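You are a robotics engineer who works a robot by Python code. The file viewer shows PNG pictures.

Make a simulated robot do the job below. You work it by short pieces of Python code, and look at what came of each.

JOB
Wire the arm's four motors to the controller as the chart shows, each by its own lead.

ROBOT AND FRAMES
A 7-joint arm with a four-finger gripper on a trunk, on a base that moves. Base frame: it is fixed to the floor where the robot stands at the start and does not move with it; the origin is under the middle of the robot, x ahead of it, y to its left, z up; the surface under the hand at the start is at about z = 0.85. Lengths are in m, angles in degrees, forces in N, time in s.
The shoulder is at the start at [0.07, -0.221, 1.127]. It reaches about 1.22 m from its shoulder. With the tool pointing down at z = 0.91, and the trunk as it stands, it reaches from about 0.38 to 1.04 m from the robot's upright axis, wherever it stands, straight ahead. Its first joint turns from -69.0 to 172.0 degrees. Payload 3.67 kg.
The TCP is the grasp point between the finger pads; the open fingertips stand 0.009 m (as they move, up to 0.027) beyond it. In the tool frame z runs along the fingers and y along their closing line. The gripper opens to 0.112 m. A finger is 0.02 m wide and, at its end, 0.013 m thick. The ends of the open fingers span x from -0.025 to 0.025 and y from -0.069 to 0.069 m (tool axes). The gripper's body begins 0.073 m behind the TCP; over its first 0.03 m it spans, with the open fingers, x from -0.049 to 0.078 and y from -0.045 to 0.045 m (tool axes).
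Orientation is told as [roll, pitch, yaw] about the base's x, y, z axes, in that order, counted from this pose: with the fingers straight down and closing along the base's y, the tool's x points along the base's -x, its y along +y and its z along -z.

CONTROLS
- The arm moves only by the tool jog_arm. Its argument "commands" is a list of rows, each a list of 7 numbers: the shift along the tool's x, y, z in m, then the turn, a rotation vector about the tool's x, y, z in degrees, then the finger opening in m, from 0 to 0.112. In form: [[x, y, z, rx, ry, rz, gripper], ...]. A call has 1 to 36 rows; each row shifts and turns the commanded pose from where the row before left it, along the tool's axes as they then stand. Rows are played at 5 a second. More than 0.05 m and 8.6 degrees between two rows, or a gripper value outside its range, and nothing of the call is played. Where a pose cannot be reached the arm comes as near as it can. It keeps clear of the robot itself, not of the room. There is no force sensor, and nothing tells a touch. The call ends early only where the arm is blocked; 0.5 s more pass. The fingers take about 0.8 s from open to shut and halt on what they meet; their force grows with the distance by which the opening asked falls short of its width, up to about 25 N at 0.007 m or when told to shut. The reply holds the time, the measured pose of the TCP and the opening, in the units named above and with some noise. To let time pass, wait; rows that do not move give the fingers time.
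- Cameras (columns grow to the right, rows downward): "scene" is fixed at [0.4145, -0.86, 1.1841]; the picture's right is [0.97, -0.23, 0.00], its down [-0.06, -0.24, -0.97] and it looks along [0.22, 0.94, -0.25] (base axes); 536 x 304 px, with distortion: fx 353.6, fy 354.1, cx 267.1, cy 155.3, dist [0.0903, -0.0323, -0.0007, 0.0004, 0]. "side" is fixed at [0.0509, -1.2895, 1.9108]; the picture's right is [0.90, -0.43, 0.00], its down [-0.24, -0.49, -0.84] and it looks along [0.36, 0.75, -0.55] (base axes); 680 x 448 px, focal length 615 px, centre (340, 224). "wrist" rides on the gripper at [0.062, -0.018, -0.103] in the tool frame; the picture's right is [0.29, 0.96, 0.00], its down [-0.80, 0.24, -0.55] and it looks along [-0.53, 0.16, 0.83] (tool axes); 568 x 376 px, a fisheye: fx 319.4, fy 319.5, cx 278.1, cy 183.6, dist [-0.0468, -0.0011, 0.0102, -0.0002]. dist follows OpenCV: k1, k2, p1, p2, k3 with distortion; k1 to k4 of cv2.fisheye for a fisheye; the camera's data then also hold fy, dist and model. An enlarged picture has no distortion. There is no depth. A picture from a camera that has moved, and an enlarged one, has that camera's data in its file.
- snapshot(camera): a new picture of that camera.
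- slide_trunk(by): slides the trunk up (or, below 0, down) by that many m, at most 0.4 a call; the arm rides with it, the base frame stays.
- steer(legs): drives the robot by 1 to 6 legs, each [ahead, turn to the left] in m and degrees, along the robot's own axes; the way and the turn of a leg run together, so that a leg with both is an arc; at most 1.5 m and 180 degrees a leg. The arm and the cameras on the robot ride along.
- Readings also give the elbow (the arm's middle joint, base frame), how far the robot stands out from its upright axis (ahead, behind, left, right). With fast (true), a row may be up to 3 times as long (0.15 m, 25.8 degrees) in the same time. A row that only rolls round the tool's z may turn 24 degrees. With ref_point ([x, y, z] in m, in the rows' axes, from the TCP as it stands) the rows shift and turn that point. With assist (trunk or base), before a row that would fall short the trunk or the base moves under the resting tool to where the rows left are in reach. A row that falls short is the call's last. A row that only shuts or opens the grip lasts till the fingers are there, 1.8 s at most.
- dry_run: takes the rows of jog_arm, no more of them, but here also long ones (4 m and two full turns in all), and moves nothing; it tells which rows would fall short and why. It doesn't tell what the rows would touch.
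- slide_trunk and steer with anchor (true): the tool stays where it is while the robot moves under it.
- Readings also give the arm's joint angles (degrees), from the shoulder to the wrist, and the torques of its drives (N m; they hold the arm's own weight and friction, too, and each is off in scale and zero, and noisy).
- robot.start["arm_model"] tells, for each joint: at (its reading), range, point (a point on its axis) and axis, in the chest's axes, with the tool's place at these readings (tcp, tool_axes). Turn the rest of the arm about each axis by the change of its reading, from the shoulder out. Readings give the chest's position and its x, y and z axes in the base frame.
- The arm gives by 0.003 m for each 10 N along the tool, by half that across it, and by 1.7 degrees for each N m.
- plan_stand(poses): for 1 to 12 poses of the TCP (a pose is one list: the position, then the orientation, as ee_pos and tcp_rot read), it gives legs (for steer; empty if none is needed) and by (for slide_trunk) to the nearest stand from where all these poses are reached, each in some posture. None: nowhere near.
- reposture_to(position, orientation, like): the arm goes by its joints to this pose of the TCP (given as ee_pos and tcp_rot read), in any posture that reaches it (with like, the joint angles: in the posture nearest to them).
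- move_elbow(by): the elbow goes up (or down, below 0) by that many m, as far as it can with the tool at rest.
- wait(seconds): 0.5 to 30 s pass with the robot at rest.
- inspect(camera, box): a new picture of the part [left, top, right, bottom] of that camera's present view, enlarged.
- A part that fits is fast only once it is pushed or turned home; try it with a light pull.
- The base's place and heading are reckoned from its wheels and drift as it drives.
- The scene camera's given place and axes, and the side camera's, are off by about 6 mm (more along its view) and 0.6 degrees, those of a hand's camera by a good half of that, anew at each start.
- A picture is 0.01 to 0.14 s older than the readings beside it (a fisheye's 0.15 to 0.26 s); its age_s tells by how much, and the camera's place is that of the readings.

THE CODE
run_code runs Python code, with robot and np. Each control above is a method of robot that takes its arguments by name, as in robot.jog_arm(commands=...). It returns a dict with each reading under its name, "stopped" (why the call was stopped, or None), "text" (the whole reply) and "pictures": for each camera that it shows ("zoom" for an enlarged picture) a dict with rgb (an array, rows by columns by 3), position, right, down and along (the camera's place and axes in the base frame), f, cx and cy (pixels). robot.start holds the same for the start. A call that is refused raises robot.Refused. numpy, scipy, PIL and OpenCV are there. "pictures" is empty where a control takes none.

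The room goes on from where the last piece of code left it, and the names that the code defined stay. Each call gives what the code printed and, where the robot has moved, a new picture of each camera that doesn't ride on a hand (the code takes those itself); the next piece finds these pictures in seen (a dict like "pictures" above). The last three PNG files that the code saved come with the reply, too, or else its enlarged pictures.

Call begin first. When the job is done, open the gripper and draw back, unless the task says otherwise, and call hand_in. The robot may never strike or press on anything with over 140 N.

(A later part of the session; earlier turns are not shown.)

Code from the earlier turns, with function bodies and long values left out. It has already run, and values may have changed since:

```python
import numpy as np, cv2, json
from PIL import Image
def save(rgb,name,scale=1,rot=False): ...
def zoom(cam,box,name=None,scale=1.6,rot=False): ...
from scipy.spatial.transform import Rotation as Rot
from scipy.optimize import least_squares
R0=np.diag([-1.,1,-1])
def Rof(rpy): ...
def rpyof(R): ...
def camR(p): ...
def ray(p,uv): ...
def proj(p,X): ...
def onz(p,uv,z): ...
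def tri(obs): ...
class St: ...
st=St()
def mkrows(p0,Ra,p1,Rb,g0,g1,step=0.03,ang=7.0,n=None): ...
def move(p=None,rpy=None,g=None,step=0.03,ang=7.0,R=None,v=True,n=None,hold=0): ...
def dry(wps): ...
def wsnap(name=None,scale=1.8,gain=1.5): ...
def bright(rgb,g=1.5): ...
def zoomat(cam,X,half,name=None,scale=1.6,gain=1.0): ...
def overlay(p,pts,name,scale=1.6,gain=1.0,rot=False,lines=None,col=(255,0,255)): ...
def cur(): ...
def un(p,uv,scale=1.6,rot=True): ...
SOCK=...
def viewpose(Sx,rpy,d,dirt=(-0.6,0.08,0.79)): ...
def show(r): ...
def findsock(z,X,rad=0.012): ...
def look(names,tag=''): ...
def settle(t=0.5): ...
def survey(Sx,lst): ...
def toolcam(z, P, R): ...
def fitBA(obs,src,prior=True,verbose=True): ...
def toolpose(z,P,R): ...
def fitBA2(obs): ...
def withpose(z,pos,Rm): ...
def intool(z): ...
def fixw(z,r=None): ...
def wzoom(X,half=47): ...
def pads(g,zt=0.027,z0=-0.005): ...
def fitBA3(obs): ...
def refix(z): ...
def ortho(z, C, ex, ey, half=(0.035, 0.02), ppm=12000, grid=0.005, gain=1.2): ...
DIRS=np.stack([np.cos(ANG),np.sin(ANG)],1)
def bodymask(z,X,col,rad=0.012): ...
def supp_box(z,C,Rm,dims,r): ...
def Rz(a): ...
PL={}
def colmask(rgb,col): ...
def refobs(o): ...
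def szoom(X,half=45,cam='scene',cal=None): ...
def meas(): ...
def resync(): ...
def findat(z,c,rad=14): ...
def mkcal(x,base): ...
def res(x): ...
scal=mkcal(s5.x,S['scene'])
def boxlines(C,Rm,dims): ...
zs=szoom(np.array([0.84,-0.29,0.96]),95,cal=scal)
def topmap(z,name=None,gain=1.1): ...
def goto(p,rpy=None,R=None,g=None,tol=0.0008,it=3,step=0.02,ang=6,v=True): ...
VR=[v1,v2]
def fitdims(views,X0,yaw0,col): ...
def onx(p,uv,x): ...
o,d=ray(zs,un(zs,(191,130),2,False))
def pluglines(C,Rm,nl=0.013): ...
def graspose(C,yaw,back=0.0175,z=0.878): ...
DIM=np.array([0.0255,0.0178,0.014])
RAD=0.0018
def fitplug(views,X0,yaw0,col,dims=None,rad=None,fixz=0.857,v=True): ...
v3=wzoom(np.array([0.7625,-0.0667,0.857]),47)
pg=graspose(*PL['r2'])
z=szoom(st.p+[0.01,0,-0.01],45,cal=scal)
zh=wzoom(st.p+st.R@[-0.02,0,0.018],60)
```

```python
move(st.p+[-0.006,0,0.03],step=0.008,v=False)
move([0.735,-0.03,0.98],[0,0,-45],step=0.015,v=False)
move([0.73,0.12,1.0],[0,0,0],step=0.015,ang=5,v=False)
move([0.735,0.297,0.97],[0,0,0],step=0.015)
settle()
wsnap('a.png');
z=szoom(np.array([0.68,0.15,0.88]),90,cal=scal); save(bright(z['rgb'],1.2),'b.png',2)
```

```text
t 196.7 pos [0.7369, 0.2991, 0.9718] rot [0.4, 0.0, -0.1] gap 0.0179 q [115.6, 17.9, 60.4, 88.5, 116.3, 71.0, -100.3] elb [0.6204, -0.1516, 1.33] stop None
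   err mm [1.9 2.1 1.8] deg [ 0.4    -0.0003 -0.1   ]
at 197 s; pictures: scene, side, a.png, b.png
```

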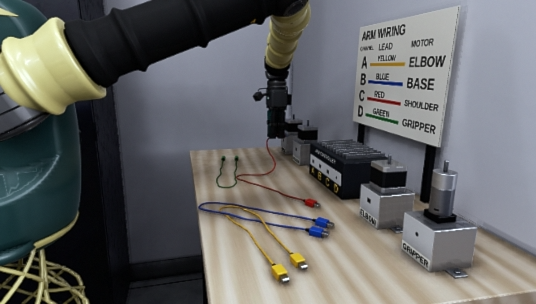

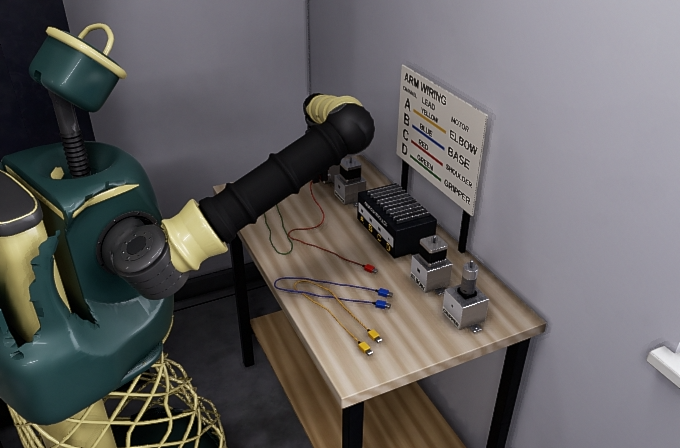

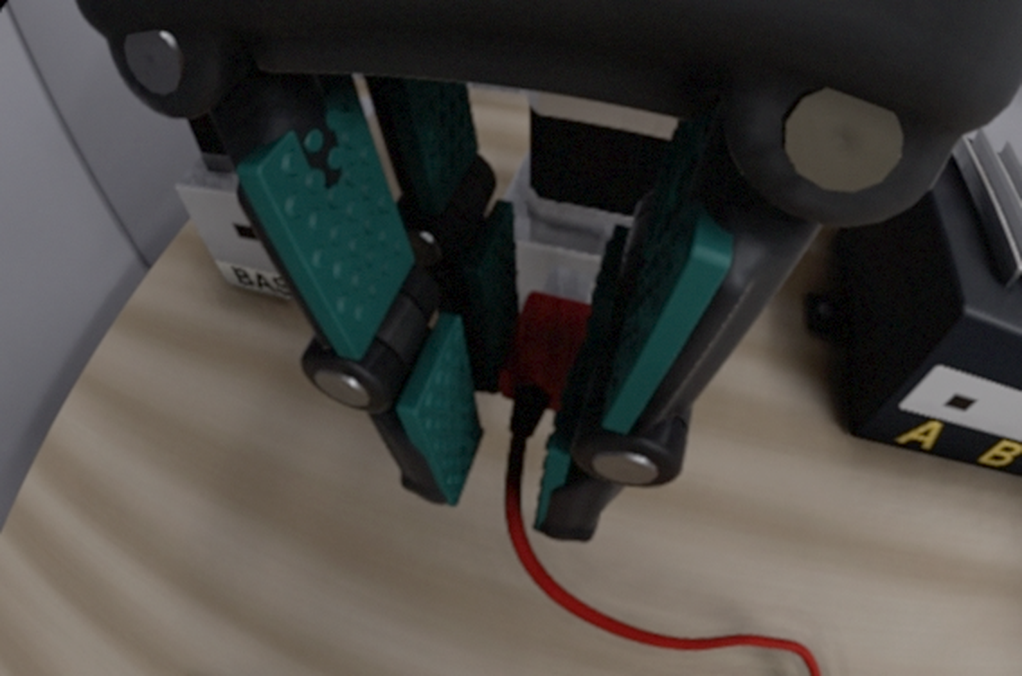

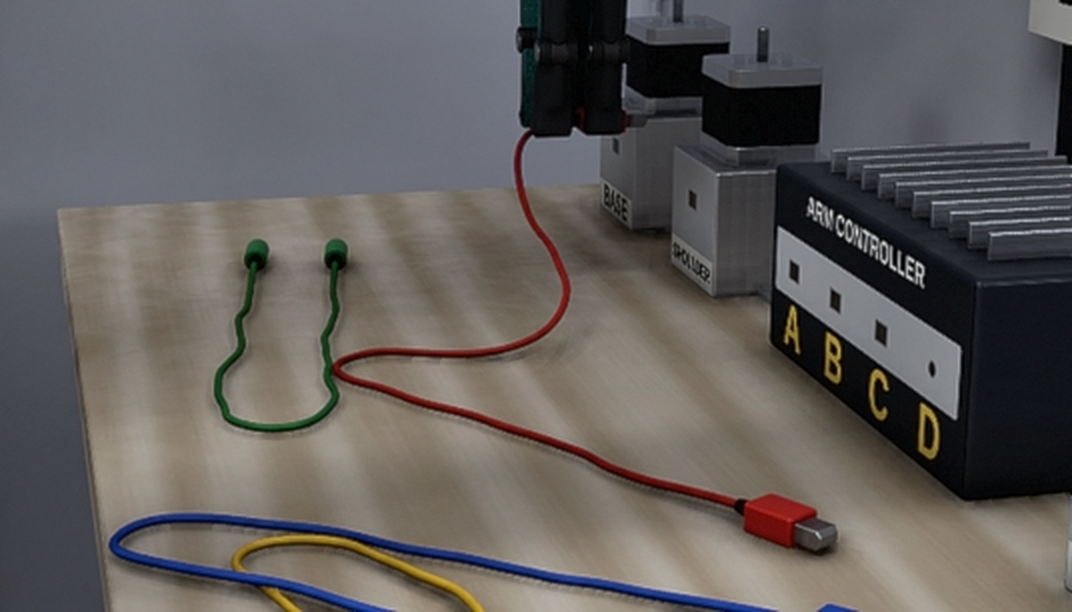

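```python
HC=np.array([-0.0175,0,0.021])   # plug body centre in the tool frame
NL=0.013
def tipoff(): return HC+np.array([-(DIM[0]/2+NL),0,0])
def socklines(Sx,w=0.0129,h=0.0089):
    return [[Sx+np.array([0,a*w/2,b*h/2]) for a,b in((-1,-1),(1,-1),(1,1),(-1,1),(-1,-1))]]
YAWF=0.1
def prepose(k,gap,R=None):
    R=Rof([0,0,YAWF]) if R is None else R
    return SOCK[k]-np.array([gap,0,0])-R@tipoff()
def views(k,tag=None):
    P,R=meas(); tip=P+R@tipoff()
    zw=wzoom((tip+SOCK[k])/2,47); zs_=szoom((tip+SOCK[k])/2,45,cal=scal)
    return zw,zs_
def crop(z,X,half,name,scale,lines=None,gain=1.3,rot=False):
    c=proj(z,X)[0]; q=dict(z); H,W=z['rgb'].shape[:2]
    x0=int(max(0,c[0]-half[0])); y0=int(max(0,c[1]-half[1])); q['rgb']=z['rgb'][y0:y0+2*half[1],x0:x0+2*half[0]]; q['cx']=z['cx']-x0; q['cy']=z['cy']-y0
    overlay(q,None,name,scale,gain,rot,lines)
k='SHOULDER'
goto(prepose(k,0.012),[0,0,YAWF],step=0.01)
zw,zs_=views(k)
ln=pluglines(zw['tp']+zw['tR']@HC,zw['tR']@R0)+socklines(SOCK[k])
overlay(zw,None,'a.png',gain=1.5,rot=True,lines=ln)
crop(zs_,SOCK[k]-[0.02,0,0],(70,45),'b.png',7,ln); crop(zs_,SOCK[k]-[0.02,0,0],(70,45),'c.png',7,None)
```

```text
goto [0.7541 0.2962 0.9201] [-0.2 -0.3 -0. ] err [-0.2 -0.4 -1.2] gap 0.0179 elb [0.6291, -0.1399, 1.3091] it 3
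at 202 s; pictures: scene, side, a.png, b.png, c.png
```

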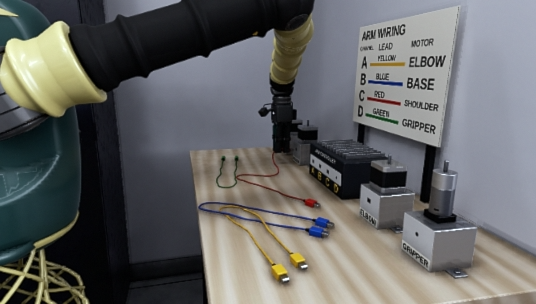

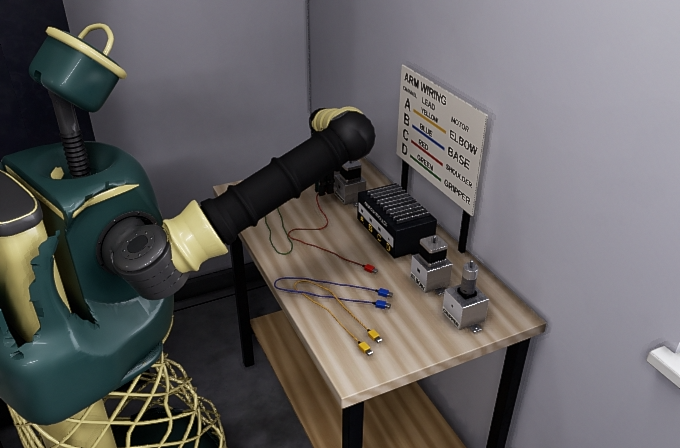

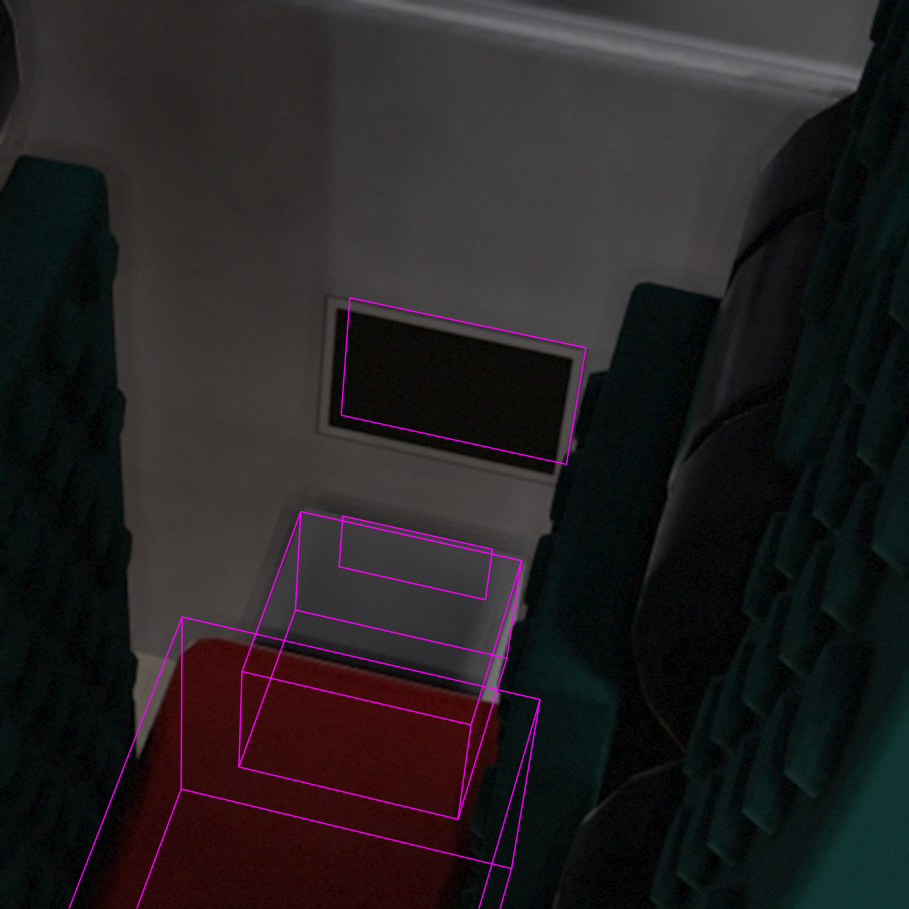

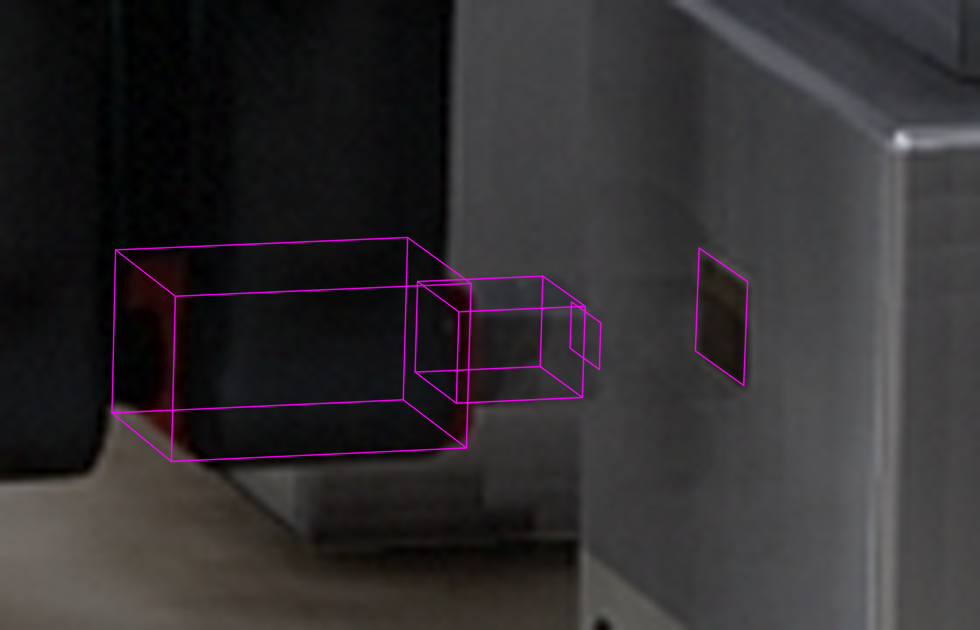

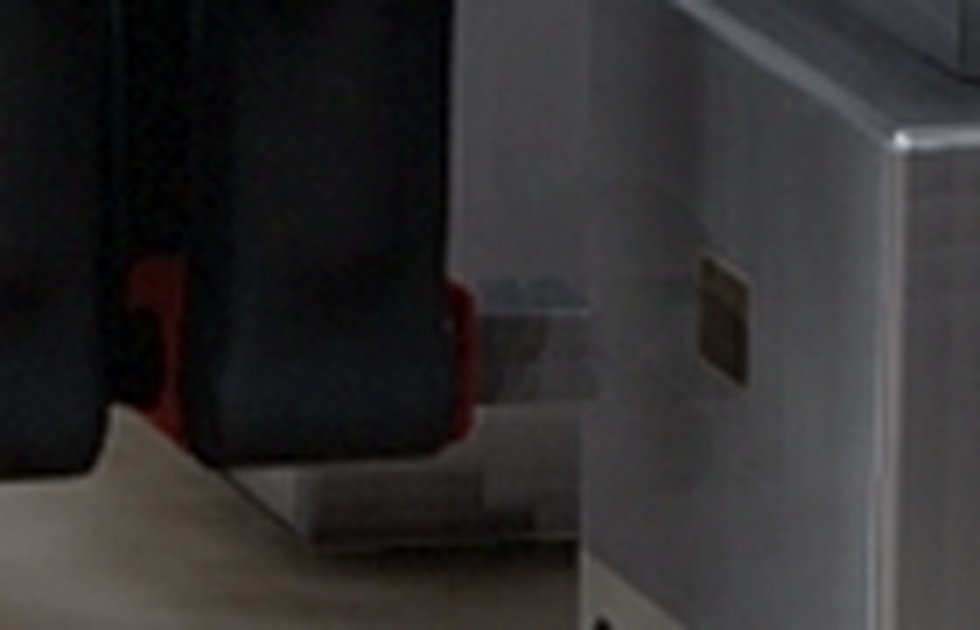

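```python
def sockfit(z,k,X=None):
    # outline of the dark opening; fit the shift of the known rectangle or disc
    X=SOCK[k] if X is None else X
    g=cv2.GaussianBlur(z['rgb'].astype(np.float32).mean(2),(0,0),1.0)
    rnd=k in('D','GRIPPER'); w,h=(0.0063,0.0063) if rnd else (0.0131,0.0091)
    c=proj(z,X)[0]; best=None
    if rnd: 
        t=np.linspace(0,2*np.pi,40,endpoint=False); base=np.stack([np.cos(t),np.sin(t)],1)*w/2; nrm=base/(w/2)
    else:
        s_=np.linspace(-0.85,0.85,12); o=np.ones(12)
        base=np.vstack([np.stack([s_*w/2,o*h/2],1),np.stack([s_*w/2,-o*h/2],1),np.stack([o*w/2,s_*h/2],1),np.stack([-o*w/2,s_*h/2],1)])
        nrm=np.vstack([np.tile(v,(12,1)) for v in([0,1],[0,-1],[1,0],[-1,0])])
    def P3(b): return X+np.concatenate([np.zeros((len(b),1)),b],1)
    ui=proj(z,P3(base-nrm*0.00035)); uo=proj(z,P3(base+nrm*0.00035))
    ey=(proj(z,X+[0,0.001,0])[0]-c); ez=(proj(z,X+[0,0,0.001])[0]-c)
    from scipy.ndimage import map_coordinates as mc
    D=np.arange(-3.5,3.51,0.1); A,B=np.meshgrid(D,D); sh=A.reshape(-1,1)*ey+B.reshape(-1,1)*ez
    f=lambda u: mc(g,[(u[None,:,1]+sh[:,None,1]).ravel(),(u[None,:,0]+sh[:,None,0]).ravel()],order=1,mode='nearest').reshape(len(sh),-1)
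    a,b=f(uo),f(ui); sc=((a-b)/(a+b+6)).mean(1)
    wgt=np.clip(sc-0.93*sc.max(),0,None); d=np.array([A.ravel()@wgt,B.ravel()@wgt])/wgt.sum()
    return c+d[0]*ey+d[1]*ez,sc.max()
def estimate(k,v=True):
    settle(); P,R=meas(); zw=wzoom((P+R@tipoff()+SOCK[k])/2,47)
    uv,sc=sockfit(zw,k); o,d=ray(zw,uv)
    e=SOCK[k]-o; e=e-d*(e@d)      # shift of the hand that puts the ray through the socket
    Pt=zw['tp']+e; tip=Pt+zw['tR']@tipoff(); rel=tip-SOCK[k]
    if v: print('tip-socket mm',np.round(rel*1000,2),'corr',np.round(e*1000,1),'score %.2f'%sc,'rpy',np.round(rpyof(zw['tR']),1))
    zc=withpose(zw,zw['position']+e,camR(zw)); zc['tp']=Pt; zc['tR']=zw['tR']
    return rel,zc
def nudge(d,step=0.002,hold=1,g=None):
    return move(st.p+np.array(d),step=step,v=False,hold=hold,g=g)
def align(k,gap=0.010,tol=0.00045,it=6):
    for i in range(it):
        rel,zc=estimate(k); e=np.array([-gap,0,0])-rel
        if np.abs(e[1:]).max()<tol and abs(e[0])<0.0015: break
        nudge(e*0.85)
    return rel,zc
def check(k,zc=None,names='ab'):
    if zc is None: settle(); P,R=meas(); zc=wzoom((P+R@tipoff()+SOCK[k])/2,47)
    ln=plines(zc['tp']+zc['tR']@HC,zc['tR']@R0)+socklines(SOCK[k],*( (0.0063,0.0063) if k in('D','GRIPPER') else ()))
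    z2=szoom(SOCK[k]-[0.015,0,0],45,cal=scal); s_=z2['f']/np.linalg.norm(SOCK[k]-z2['position'])
    overlay(zc,None,'t1.png',scale=1.1,gain=1.6,rot=True,lines=ln)
    hw=int(0.035*s_); sc=560/(2*hw)
    crop(z2,SOCK[k]-[0.015,0,0],(hw,int(hw*0.55)),'t2.png',sc,ln,gain=1.5); crop(z2,SOCK[k]-[0.015,0,0],(hw,int(hw*0.55)),'t3.png',sc,None,gain=1.5)
    im=Image.new('RGB',(1190,626)); im.paste(Image.open('t1.png'),(0,0)); im.paste(Image.open('t2.png'),(628,0)); im.paste(Image.open('t3.png'),(628,314))
    import os
    for t in('t1','t2','t3'): os.remove(t+'.png')
    im.save(names[0]+'.png'); return zc,z2
plines=pluglines
rel,zc=align(k); check(k,zc,'a')
nudge([-rel[0]-0.002,0,0]); check(k,None,'b'); print(st.last['ee_pos'],st.last['joint torques'])
```

```text
tip-socket mm [-11.49  -1.1   -0.67] corr [ 0.6 -0.5  0.5] score 0.71 rpy [-0.2 -0.2 -0. ]
tip-socket mm [-9.38  0.21  0.17] corr [0.9 0.1 0.8] score 0.55 rpy [-0.2 -0.3 -0. ]
[0.7629, 0.2964, 0.9206] [49.44, -3.51, 18.61, -2.28, 0.14, 0.36, -0.41]
at 205 s; pictures: scene, side, a.png, b.png
```

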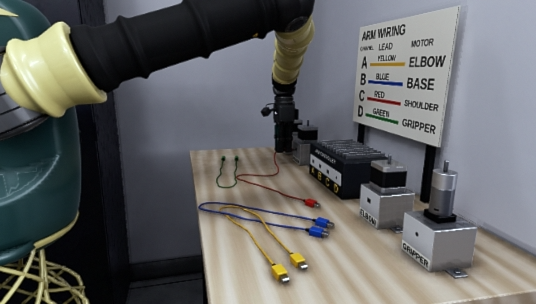

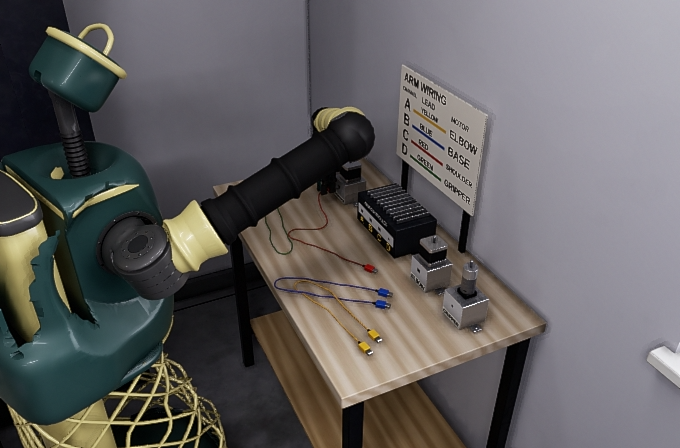

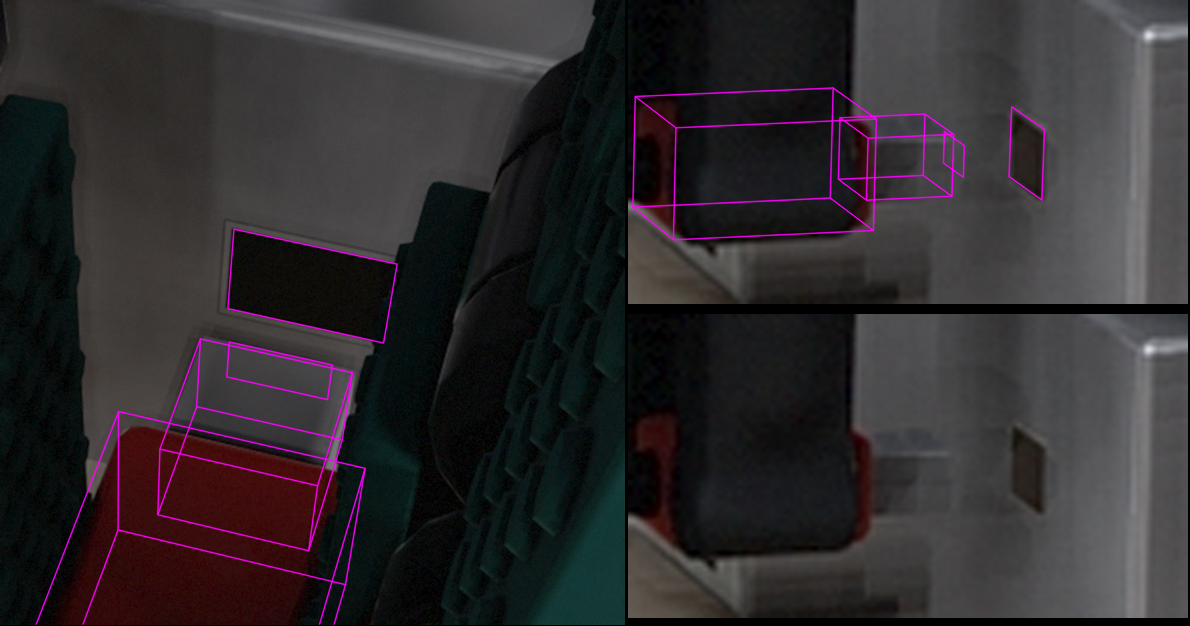

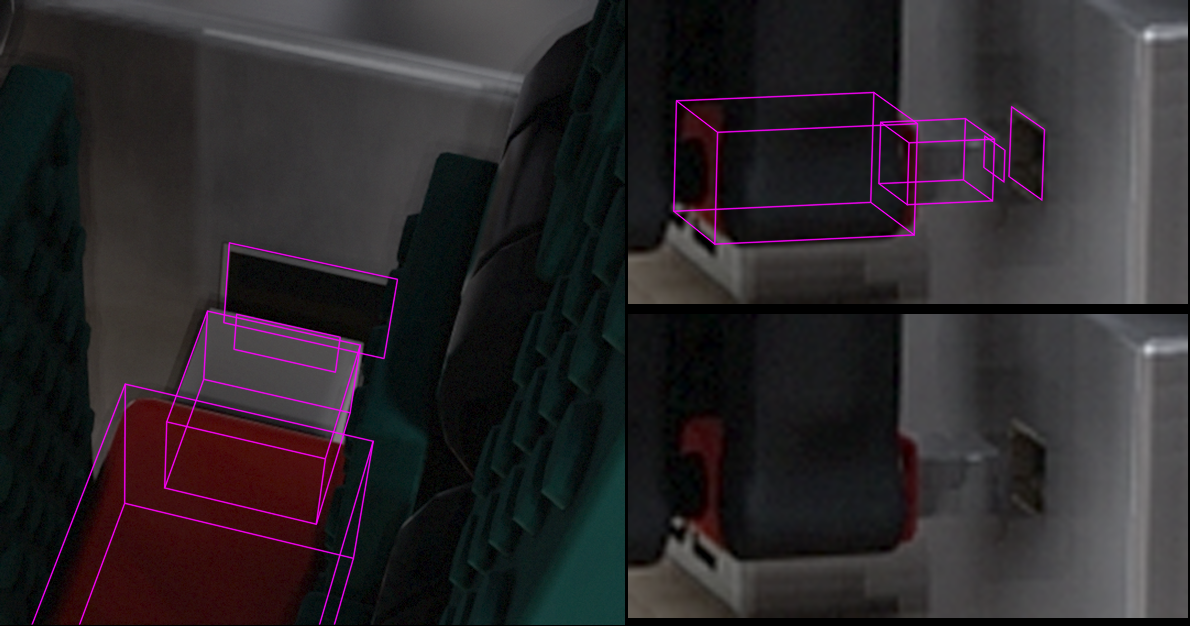

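```python
def depth(k):
    settle(); P,R=meas(); rel=P+R@tipoff()-SOCK[k]
    return rel
def feed(k,steps,dz=0):
    for i,s_ in enumerate(steps):
        nudge([s_,0,dz if i==0 else 0],step=0.001); rel=depth(k)
        print('cmd x %.4f'%st.p[0],'tip',np.round(rel*1000,1),'gap',st.last['finger_gap'],'tq',st.last['joint torques'],st.last['tcp_rot'])
print('cmd',st.p,depth(k))
feed(k,[0.003,0.002,0.002],0.0003); check(k,None,'a');
```

```text
cmd [0.7627 0.2971 0.9207] [-0.0039  0.0007 -0.0007]
cmd x 0.7657 tip [-0.7  0.4  0.2] gap 0.0179 tq [49.89, -3.13, 18.46, -4.0, 0.29, 0.4, -0.6] [-0.1, -0.3, 0.0]
cmd x 0.7677 tip [ 1.4 -0.5 -0.6] gap 0.0179 tq [49.54, -2.72, 17.11, -2.88, 0.02, 0.52, -0.42] [-0.1, -0.3, 0.0]
cmd x 0.7697 tip [2.1 0.8 0.1] gap 0.0179 tq [48.98, -2.11, 17.31, -3.84, -0.09, 0.49, -0.56] [-0.1, -0.3, 0.0]
at 210 s; pictures: scene, side, a.png
```

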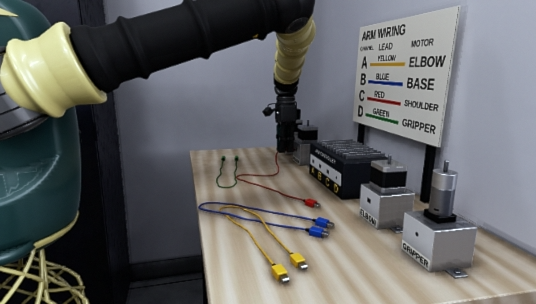

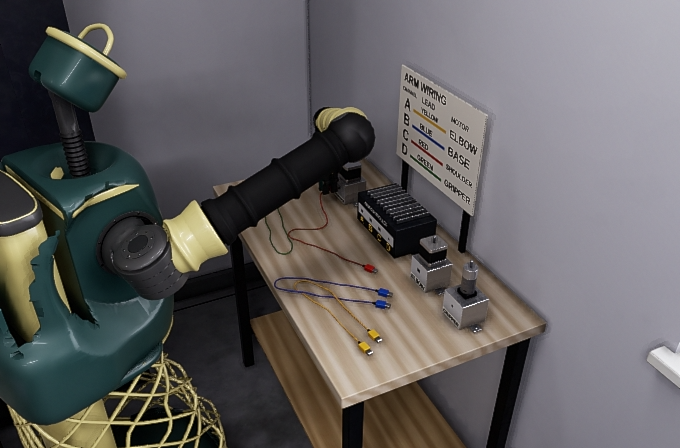

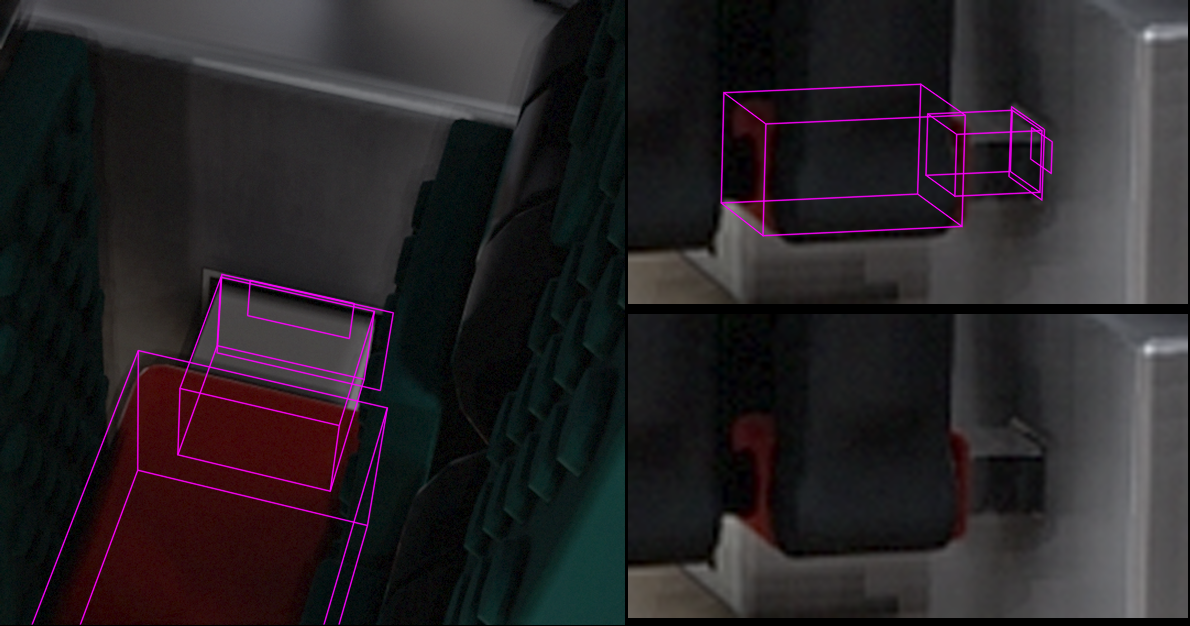

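```python
AM=robot.start['arm_model']
def fk(r):
    q=np.radians(np.array(r['joint angles'])-AM['at']); Rm=np.eye(3); t=np.zeros(3); ax=[];pt=[]
    for i in range(7):
        a=np.array(AM['axis'][i]);p=np.array(AM['point'][i]); ax.append(Rm@a); pt.append(Rm@p+t)
        Ri=Rot.from_rotvec(a*q[i]).as_matrix(); t=Rm@(p-Ri@p)+t; Rm=Rm@Ri
    Ch=np.array(r['chest axes']).T; cp=np.array(r['chest position'])
    return cp+Ch@(Rm@np.array(AM['tcp'])+t),Ch@Rm@np.array(AM['tool_axes']).T,[Ch@a for a in ax],[cp+Ch@p for p in pt]
def torq(n=3):
    return np.mean([settle()['joint torques'] for i in range(n)],0)
def force(tq,tq0):
    P,R,ax,pt=fk(st.last); X=P+R@HC
    J=np.array([np.cross(a,X-p) for a,p in zip(ax,pt)]); w=1/np.array([1,1,.8,.8,.15,.15,.15])
    return np.linalg.lstsq(J*w[:,None],(tq-tq0)*w,rcond=None)[0]
print(fk(st.last)[0],st.last['ee_pos'])
def feed(k,steps,dz=0,fmax=30):
    for i,s_ in enumerate(steps):
        r=nudge([s_,0,dz if i==0 else 0],step=0.001); tq=torq(2); rel=depth(k); F=force(tq,TQ0)
        print('cmd x %.4f'%st.p[0],'tip',np.round(rel*1000,1),'gap',st.last['finger_gap'],'F',np.round(F,1),st.last['tcp_rot'])
        if F[0]>fmax or r['stopped']: break
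TQ0=torq(4)
feed(k,[0.002]*5,fmax=22); check(k,None,'a');
```

```text
[0.7686 0.297  0.9204] [0.7681, 0.2978, 0.9221]
cmd x 0.7717 tip [4.4 0.6 0.2] gap 0.0179 F [1.5 1.  2.6] [-0.2, -0.1, -0.1]
cmd x 0.7737 tip [ 6.8  1.3 -0.4] gap 0.0179 F [2.5 1.6 0.7] [-0.2, -0.3, -0.1]
cmd x 0.7757 tip [ 8.2  0.8 -0.1] gap 0.0179 F [5.5 0.3 0.8] [-0.1, 0.0, 0.0]
cmd x 0.7777 tip [ 8.   0.4 -0.1] gap 0.0179 F [9.3 2.4 0.5] [-0.2, 0.1, -0.2]
cmd x 0.7797 tip [11.   0.9 -0.1] gap 0.0179 F [7.6 1.8 0. ] [-0.1, 0.1, -0.1]
at 224 s; pictures: scene, side, a.png
```

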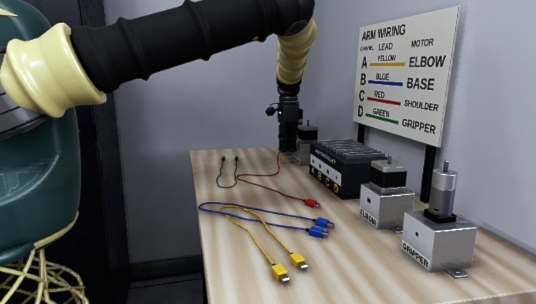

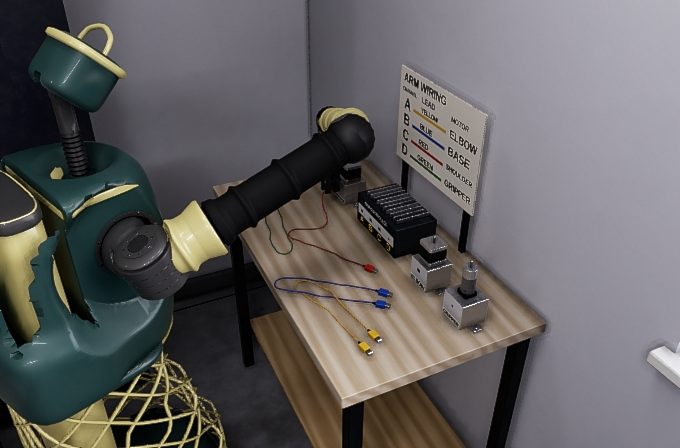

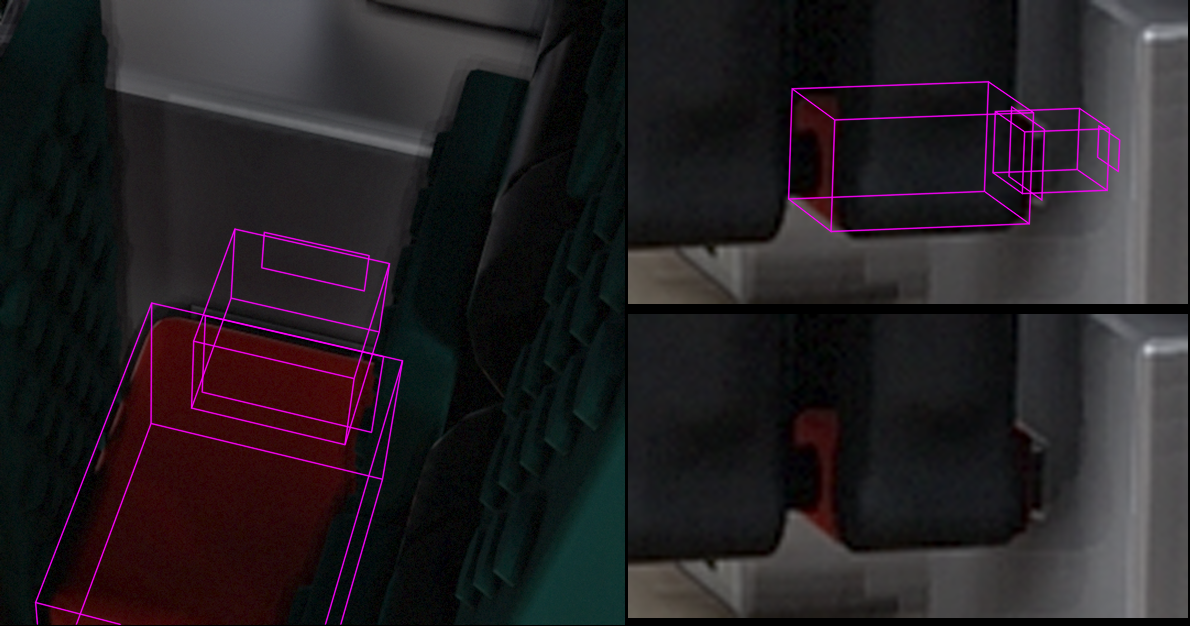

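```python
feed(k,[0.0015]*5,fmax=18); check(k,None,'a');
```

```text
cmd x 0.7812 tip [12.  -0.   0.4] gap 0.0179 F [7.9 2.2 1.7] [-0.3, 0.2, -0.1]
cmd x 0.7827 tip [13.2  0.5  0.6] gap 0.0179 F [7.5 1.9 0.6] [-0.3, 0.0, -0.1]
cmd x 0.7842 tip [13.2  0.5  0.5] gap 0.0179 F [10.7  2.8 -0.2] [-0.4, 0.1, 0.0]
cmd x 0.7857 tip [13.1  0.6  0.1] gap 0.0179 F [13.4  2.4 -0.4] [-0.3, 0.2, 0.0]
cmd x 0.7872 tip [13.1  0.6  0.3] gap 0.0179 F [19.6  4.3 -0.7] [-0.5, 0.5, 0.0]
at 235 s; pictures: scene, side, a.png
```

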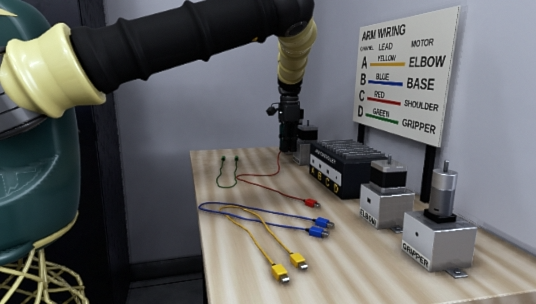

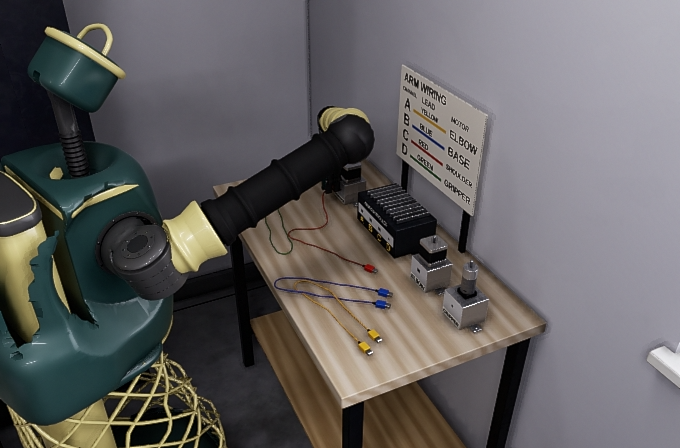

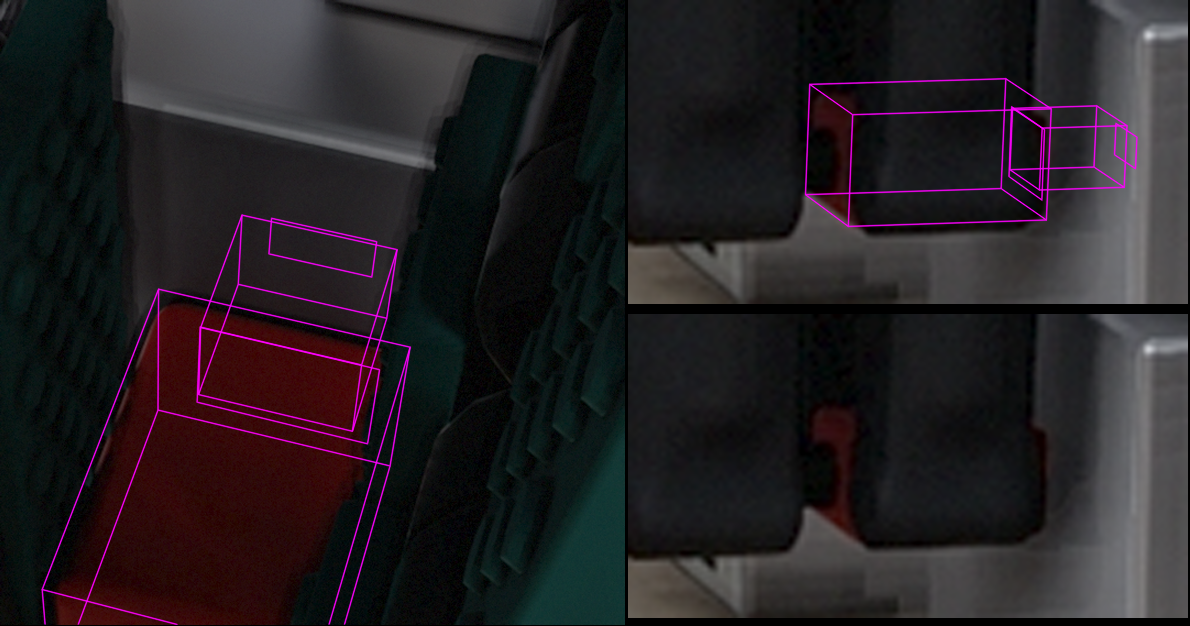

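```python
feed(k,[-0.003,-0.0015,-0.001,-0.001,-0.0007])
check(k,None,'a')
```

```text
cmd x 0.7842 tip [12.8  0.5  0.4] gap 0.0179 F [11.6  2.7  0.8] [-0.4, 0.1, -0.1]
cmd x 0.7827 tip [12.8  0.5  0.4] gap 0.0179 F [8.6 2.8 0.9] [-0.2, 0.0, -0.1]
cmd x 0.7817 tip [13.5  0.4  0.2] gap 0.0179 F [6.  2.9 0.2] [-0.2, -0.1, -0.1]
cmd x 0.7807 tip [12.9  0.5 -0.1] gap 0.0179 F [2.7 1.1 0.6] [-0.2, -0.3, 0.0]
cmd x 0.7800 tip [12.9  0.6 -0.1] gap 0.0179 F [2.9 0.6 0.2] [-0.2, -0.3, 0.0]
at 247 s; pictures: scene, side, a.png
```

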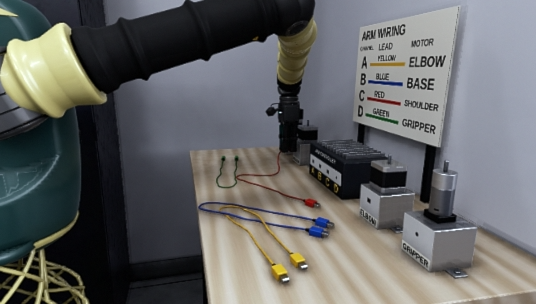

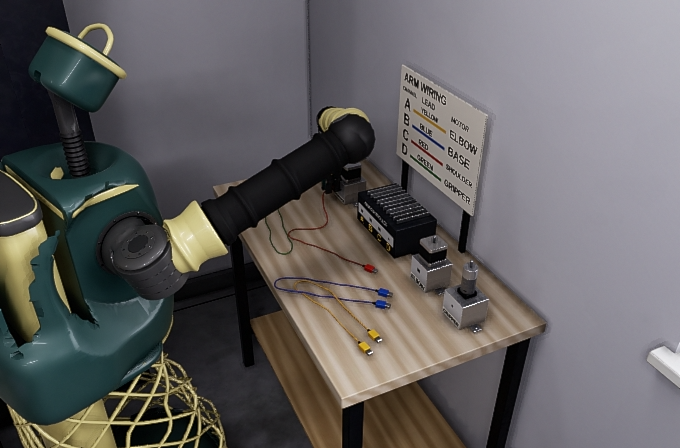

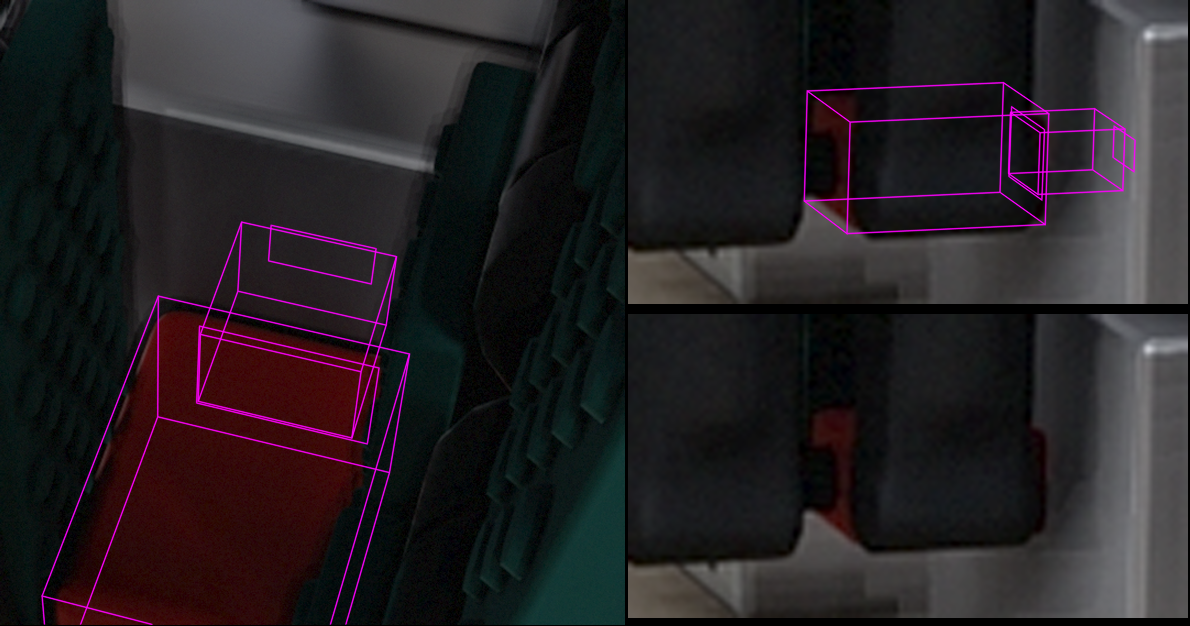

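```python
feed(k,[-0.0012,-0.0012]); feed(k,[0.004,0.004,-0.0058])
def release(k):
    move(g=0.030,hold=4,v=False); settle()
    nudge([-0.001,0,0.012],step=0.004); nudge([-0.006,0,0.02],step=0.007); nudge([-0.02,0,0.03],step=0.012,hold=2); settle()
def seated(k,name='a'):
    z2=szoom(SOCK[k]-[0.012,0,0],45,cal=scal); s_=z2['f']/np.linalg.norm(SOCK[k]-z2['position']); hw=int(0.035*s_)
    crop(z2,SOCK[k]-[0.012,0,0],(hw,int(hw*0.6)),name+'.png',800/(2*hw),None,gain=1.4); return z2
release(k); seated(k)
z=wzoom(SOCK[k]-[0.01,0,0],47); save(bright(z['rgb'],1.5),'b.png',1.2,True)
```

```text
cmd x 0.7788 tip [12.8  0.5 -0.1] gap 0.0179 F [-3.4  0.6  2.8] [-0.2, -0.3, 0.0]
cmd x 0.7776 tip [13.3 -0.   0.7] gap 0.0179 F [-7.4 -1.2  3.4] [-0.2, -0.4, 0.0]
cmd x 0.7816 tip [13.2  0.3 -0.5] gap 0.0179 F [2.5 0.4 0.5] [-0.3, 0.0, 0.0]
cmd x 0.7856 tip [13.2  0.2  0.5] gap 0.0179 F [14.4  2.3  2.4] [-0.4, 0.4, -0.1]
cmd x 0.7798 tip [12.9  0.1 -0.1] gap 0.0179 F [-0.3  0.3  1.4] [-0.3, -0.2, -0.1]
at 265 s; pictures: scene, side, a.png, b.png
```

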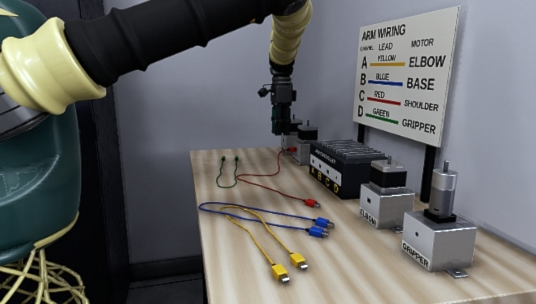

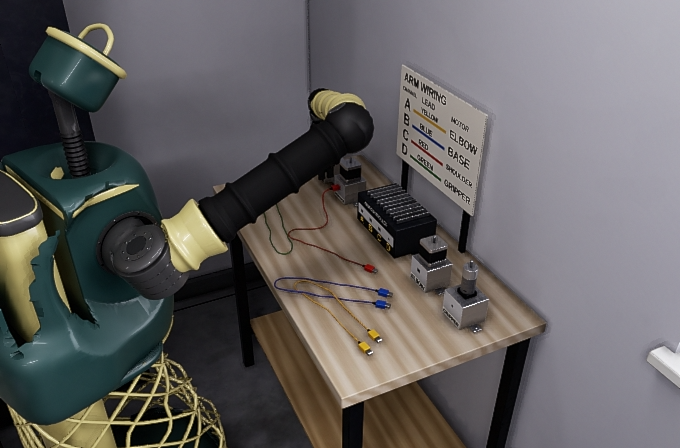

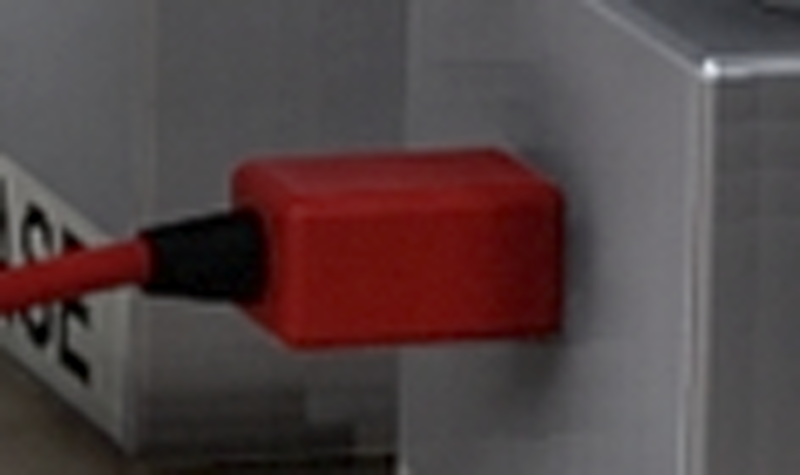

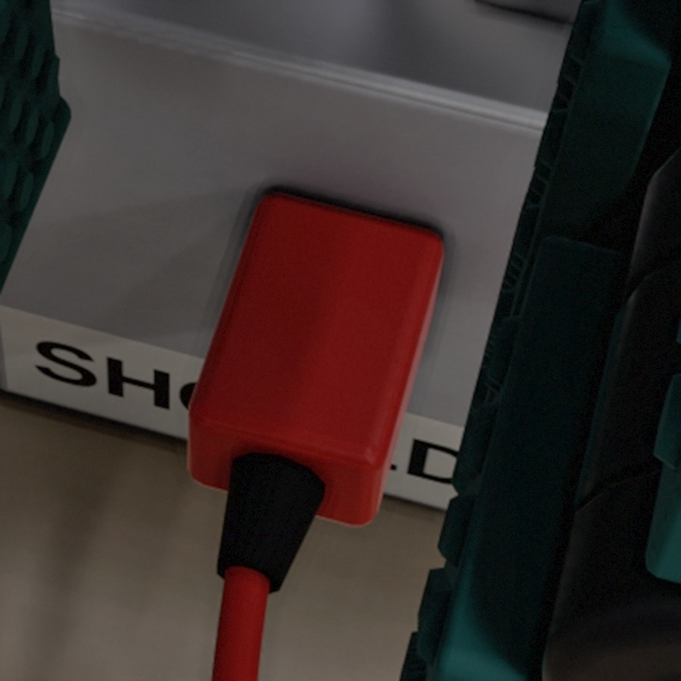

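```python
def hover(n,col,h=0.04,g=0.032):
    C,yaw=PL[n]
    goto(graspose(C,yaw)+[0,0,h],[0,0,yaw],g=g,it=1)
    v=wzoom(C,47); PL[n]=fitplug([v],C,yaw,col); C,yaw=PL[n]
    goto(graspose(C,yaw)+[0,0,0.016],[0,0,yaw],step=0.008,it=2)
    v2=wzoom(C,47); PL[n]=fitplug([v,v2],C,yaw,col)
    overlay(v2,None,'a.png',scale=1.2,gain=1.4,rot=True,lines=pluglines(PL[n][0],Rz(PL[n][1])))
def grab(n,zg=0.878):
    C,yaw=PL[n]
    goto(graspose(C,yaw,z=zg),[0,0,yaw],step=0.004,it=2)
    move(g=0.021,hold=2,v=False); r=move(g=0.008,hold=4); settle()
    P,R=meas(); print('expected in hand',R.T@(C-P))
    inhand()
def inhand(name='b'):
    P,R=meas(); zh=wzoom(P+R@[-0.022,0,0.018],55); overlay(intool(zh),None,name+'.png',scale=1.3,gain=1.5,rot=True,lines=plines(HC,R0)); return zh
move([0.72,0.2,1.0],step=0.025,v=False); move([0.71,-0.06,0.98],[0,0,-62],step=0.025,v=False)
hover('r1','r'); grab('r1')
```

```text
goto [ 0.7112 -0.072   0.9185] [  0.1  -0.1 -62.3] err [-1.6  1.5  0.5] gap 0.0323 elb [0.5261, -0.4696, 1.3298] it 1
plug [ 0.7212 -0.0885] yaw -63.8 rms 0.36 n 1 off [-0.   0.1  0.3]
goto [ 0.7138 -0.0725  0.8946] [  0.2   0.1 -63.6] err [0.3 0.4 0.6] gap 0.0323 elb [0.5316, -0.4702, 1.3257] it 2
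plug [ 0.7211 -0.0886] yaw -64.1 rms 0.35 n 2 off [ 0.1  0.1  0.3 -0.1  0.   0.3]
goto [ 0.7142 -0.073   0.8786] [ -0.    0.2 -64.1] err [ 0.7 -0.2  0.6] gap 0.0323 elb [0.5376, -0.4628, 1.318] it 2
t 281.4 pos [0.7144, -0.0736, 0.8779] rot [-0.1, 0.2, -64.2] gap 0.018 q [129.1, 52.2, 36.2, 117.2, 102.8, 61.7, -45.4] elb [0.5375, -0.468, 1.3204] stop None
   err mm [ 0.1792 -0.6247 -0.6598] deg [ 0.0061  0.0668 -0.0785]
expected in hand [-0.0168  0.0001  0.0205]
at 282 s; pictures: scene, side, a.png, b.png
```

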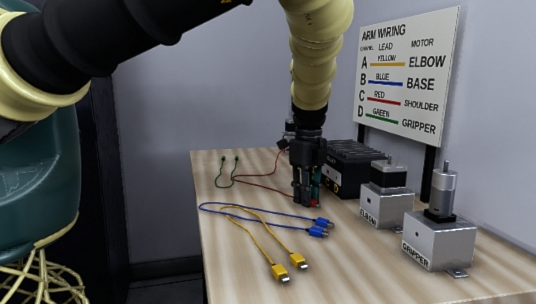

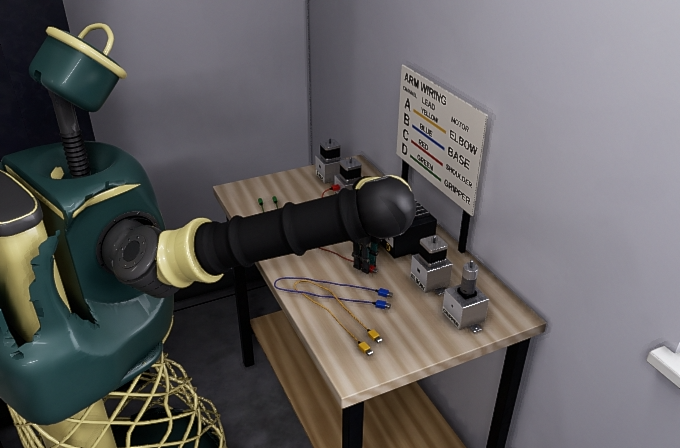

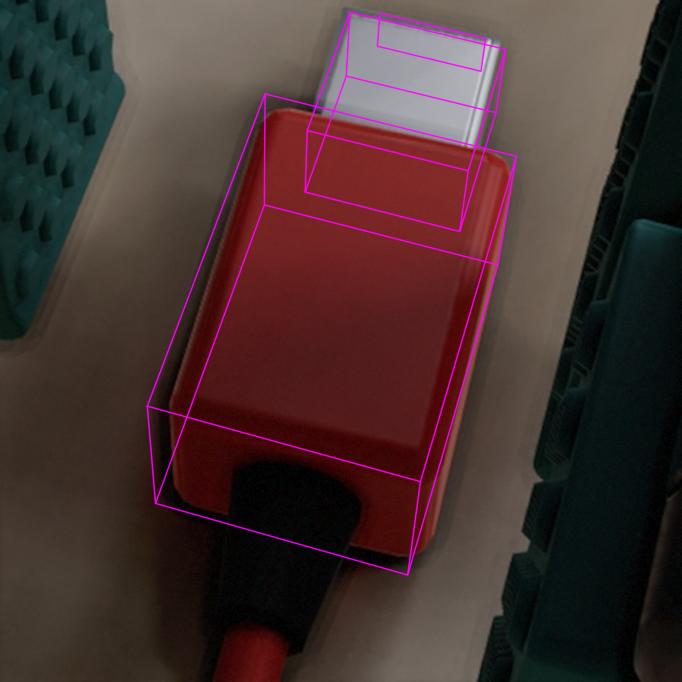

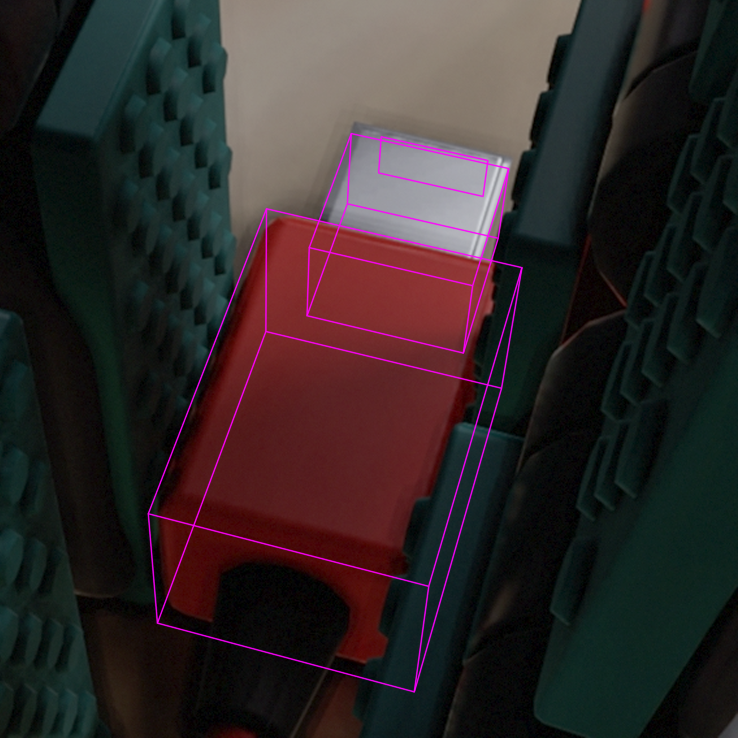

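```python
HC=np.array([-0.0177,0,0.0203]); k='C'
move(st.p+[0,0,0.04],step=0.008,v=False)
move([0.735,-0.03,0.94],[0,0,-20],step=0.012,ang=5,v=False)
goto(prepose(k,0.012),[0,0,YAWF],step=0.01,it=2)
rel,zc=align(k); check(k,zc,'a');
```

```text
goto [0.7548 0.0183 0.919 ] [-0.1  0.   0. ] err [ 1.  -0.6 -1. ] gap 0.0185 elb [0.577, -0.3949, 1.3195] it 2
tip-socket mm [-11.17  -0.58  -1.11] corr [-0.1  0.1 -0.1] score 0.66 rpy [-0.1  0.   0. ]
tip-socket mm [-9.7   0.02  0.54] corr [-0.4  0.  -0.4] score 0.59 rpy [-0.1 -0.   0. ]
tip-socket mm [-9.9  -0.2  -0.18] corr [-0.3  0.4 -0.2] score 0.56 rpy [-0.1  0.   0. ]
at 292 s; pictures: scene, side, a.png
```

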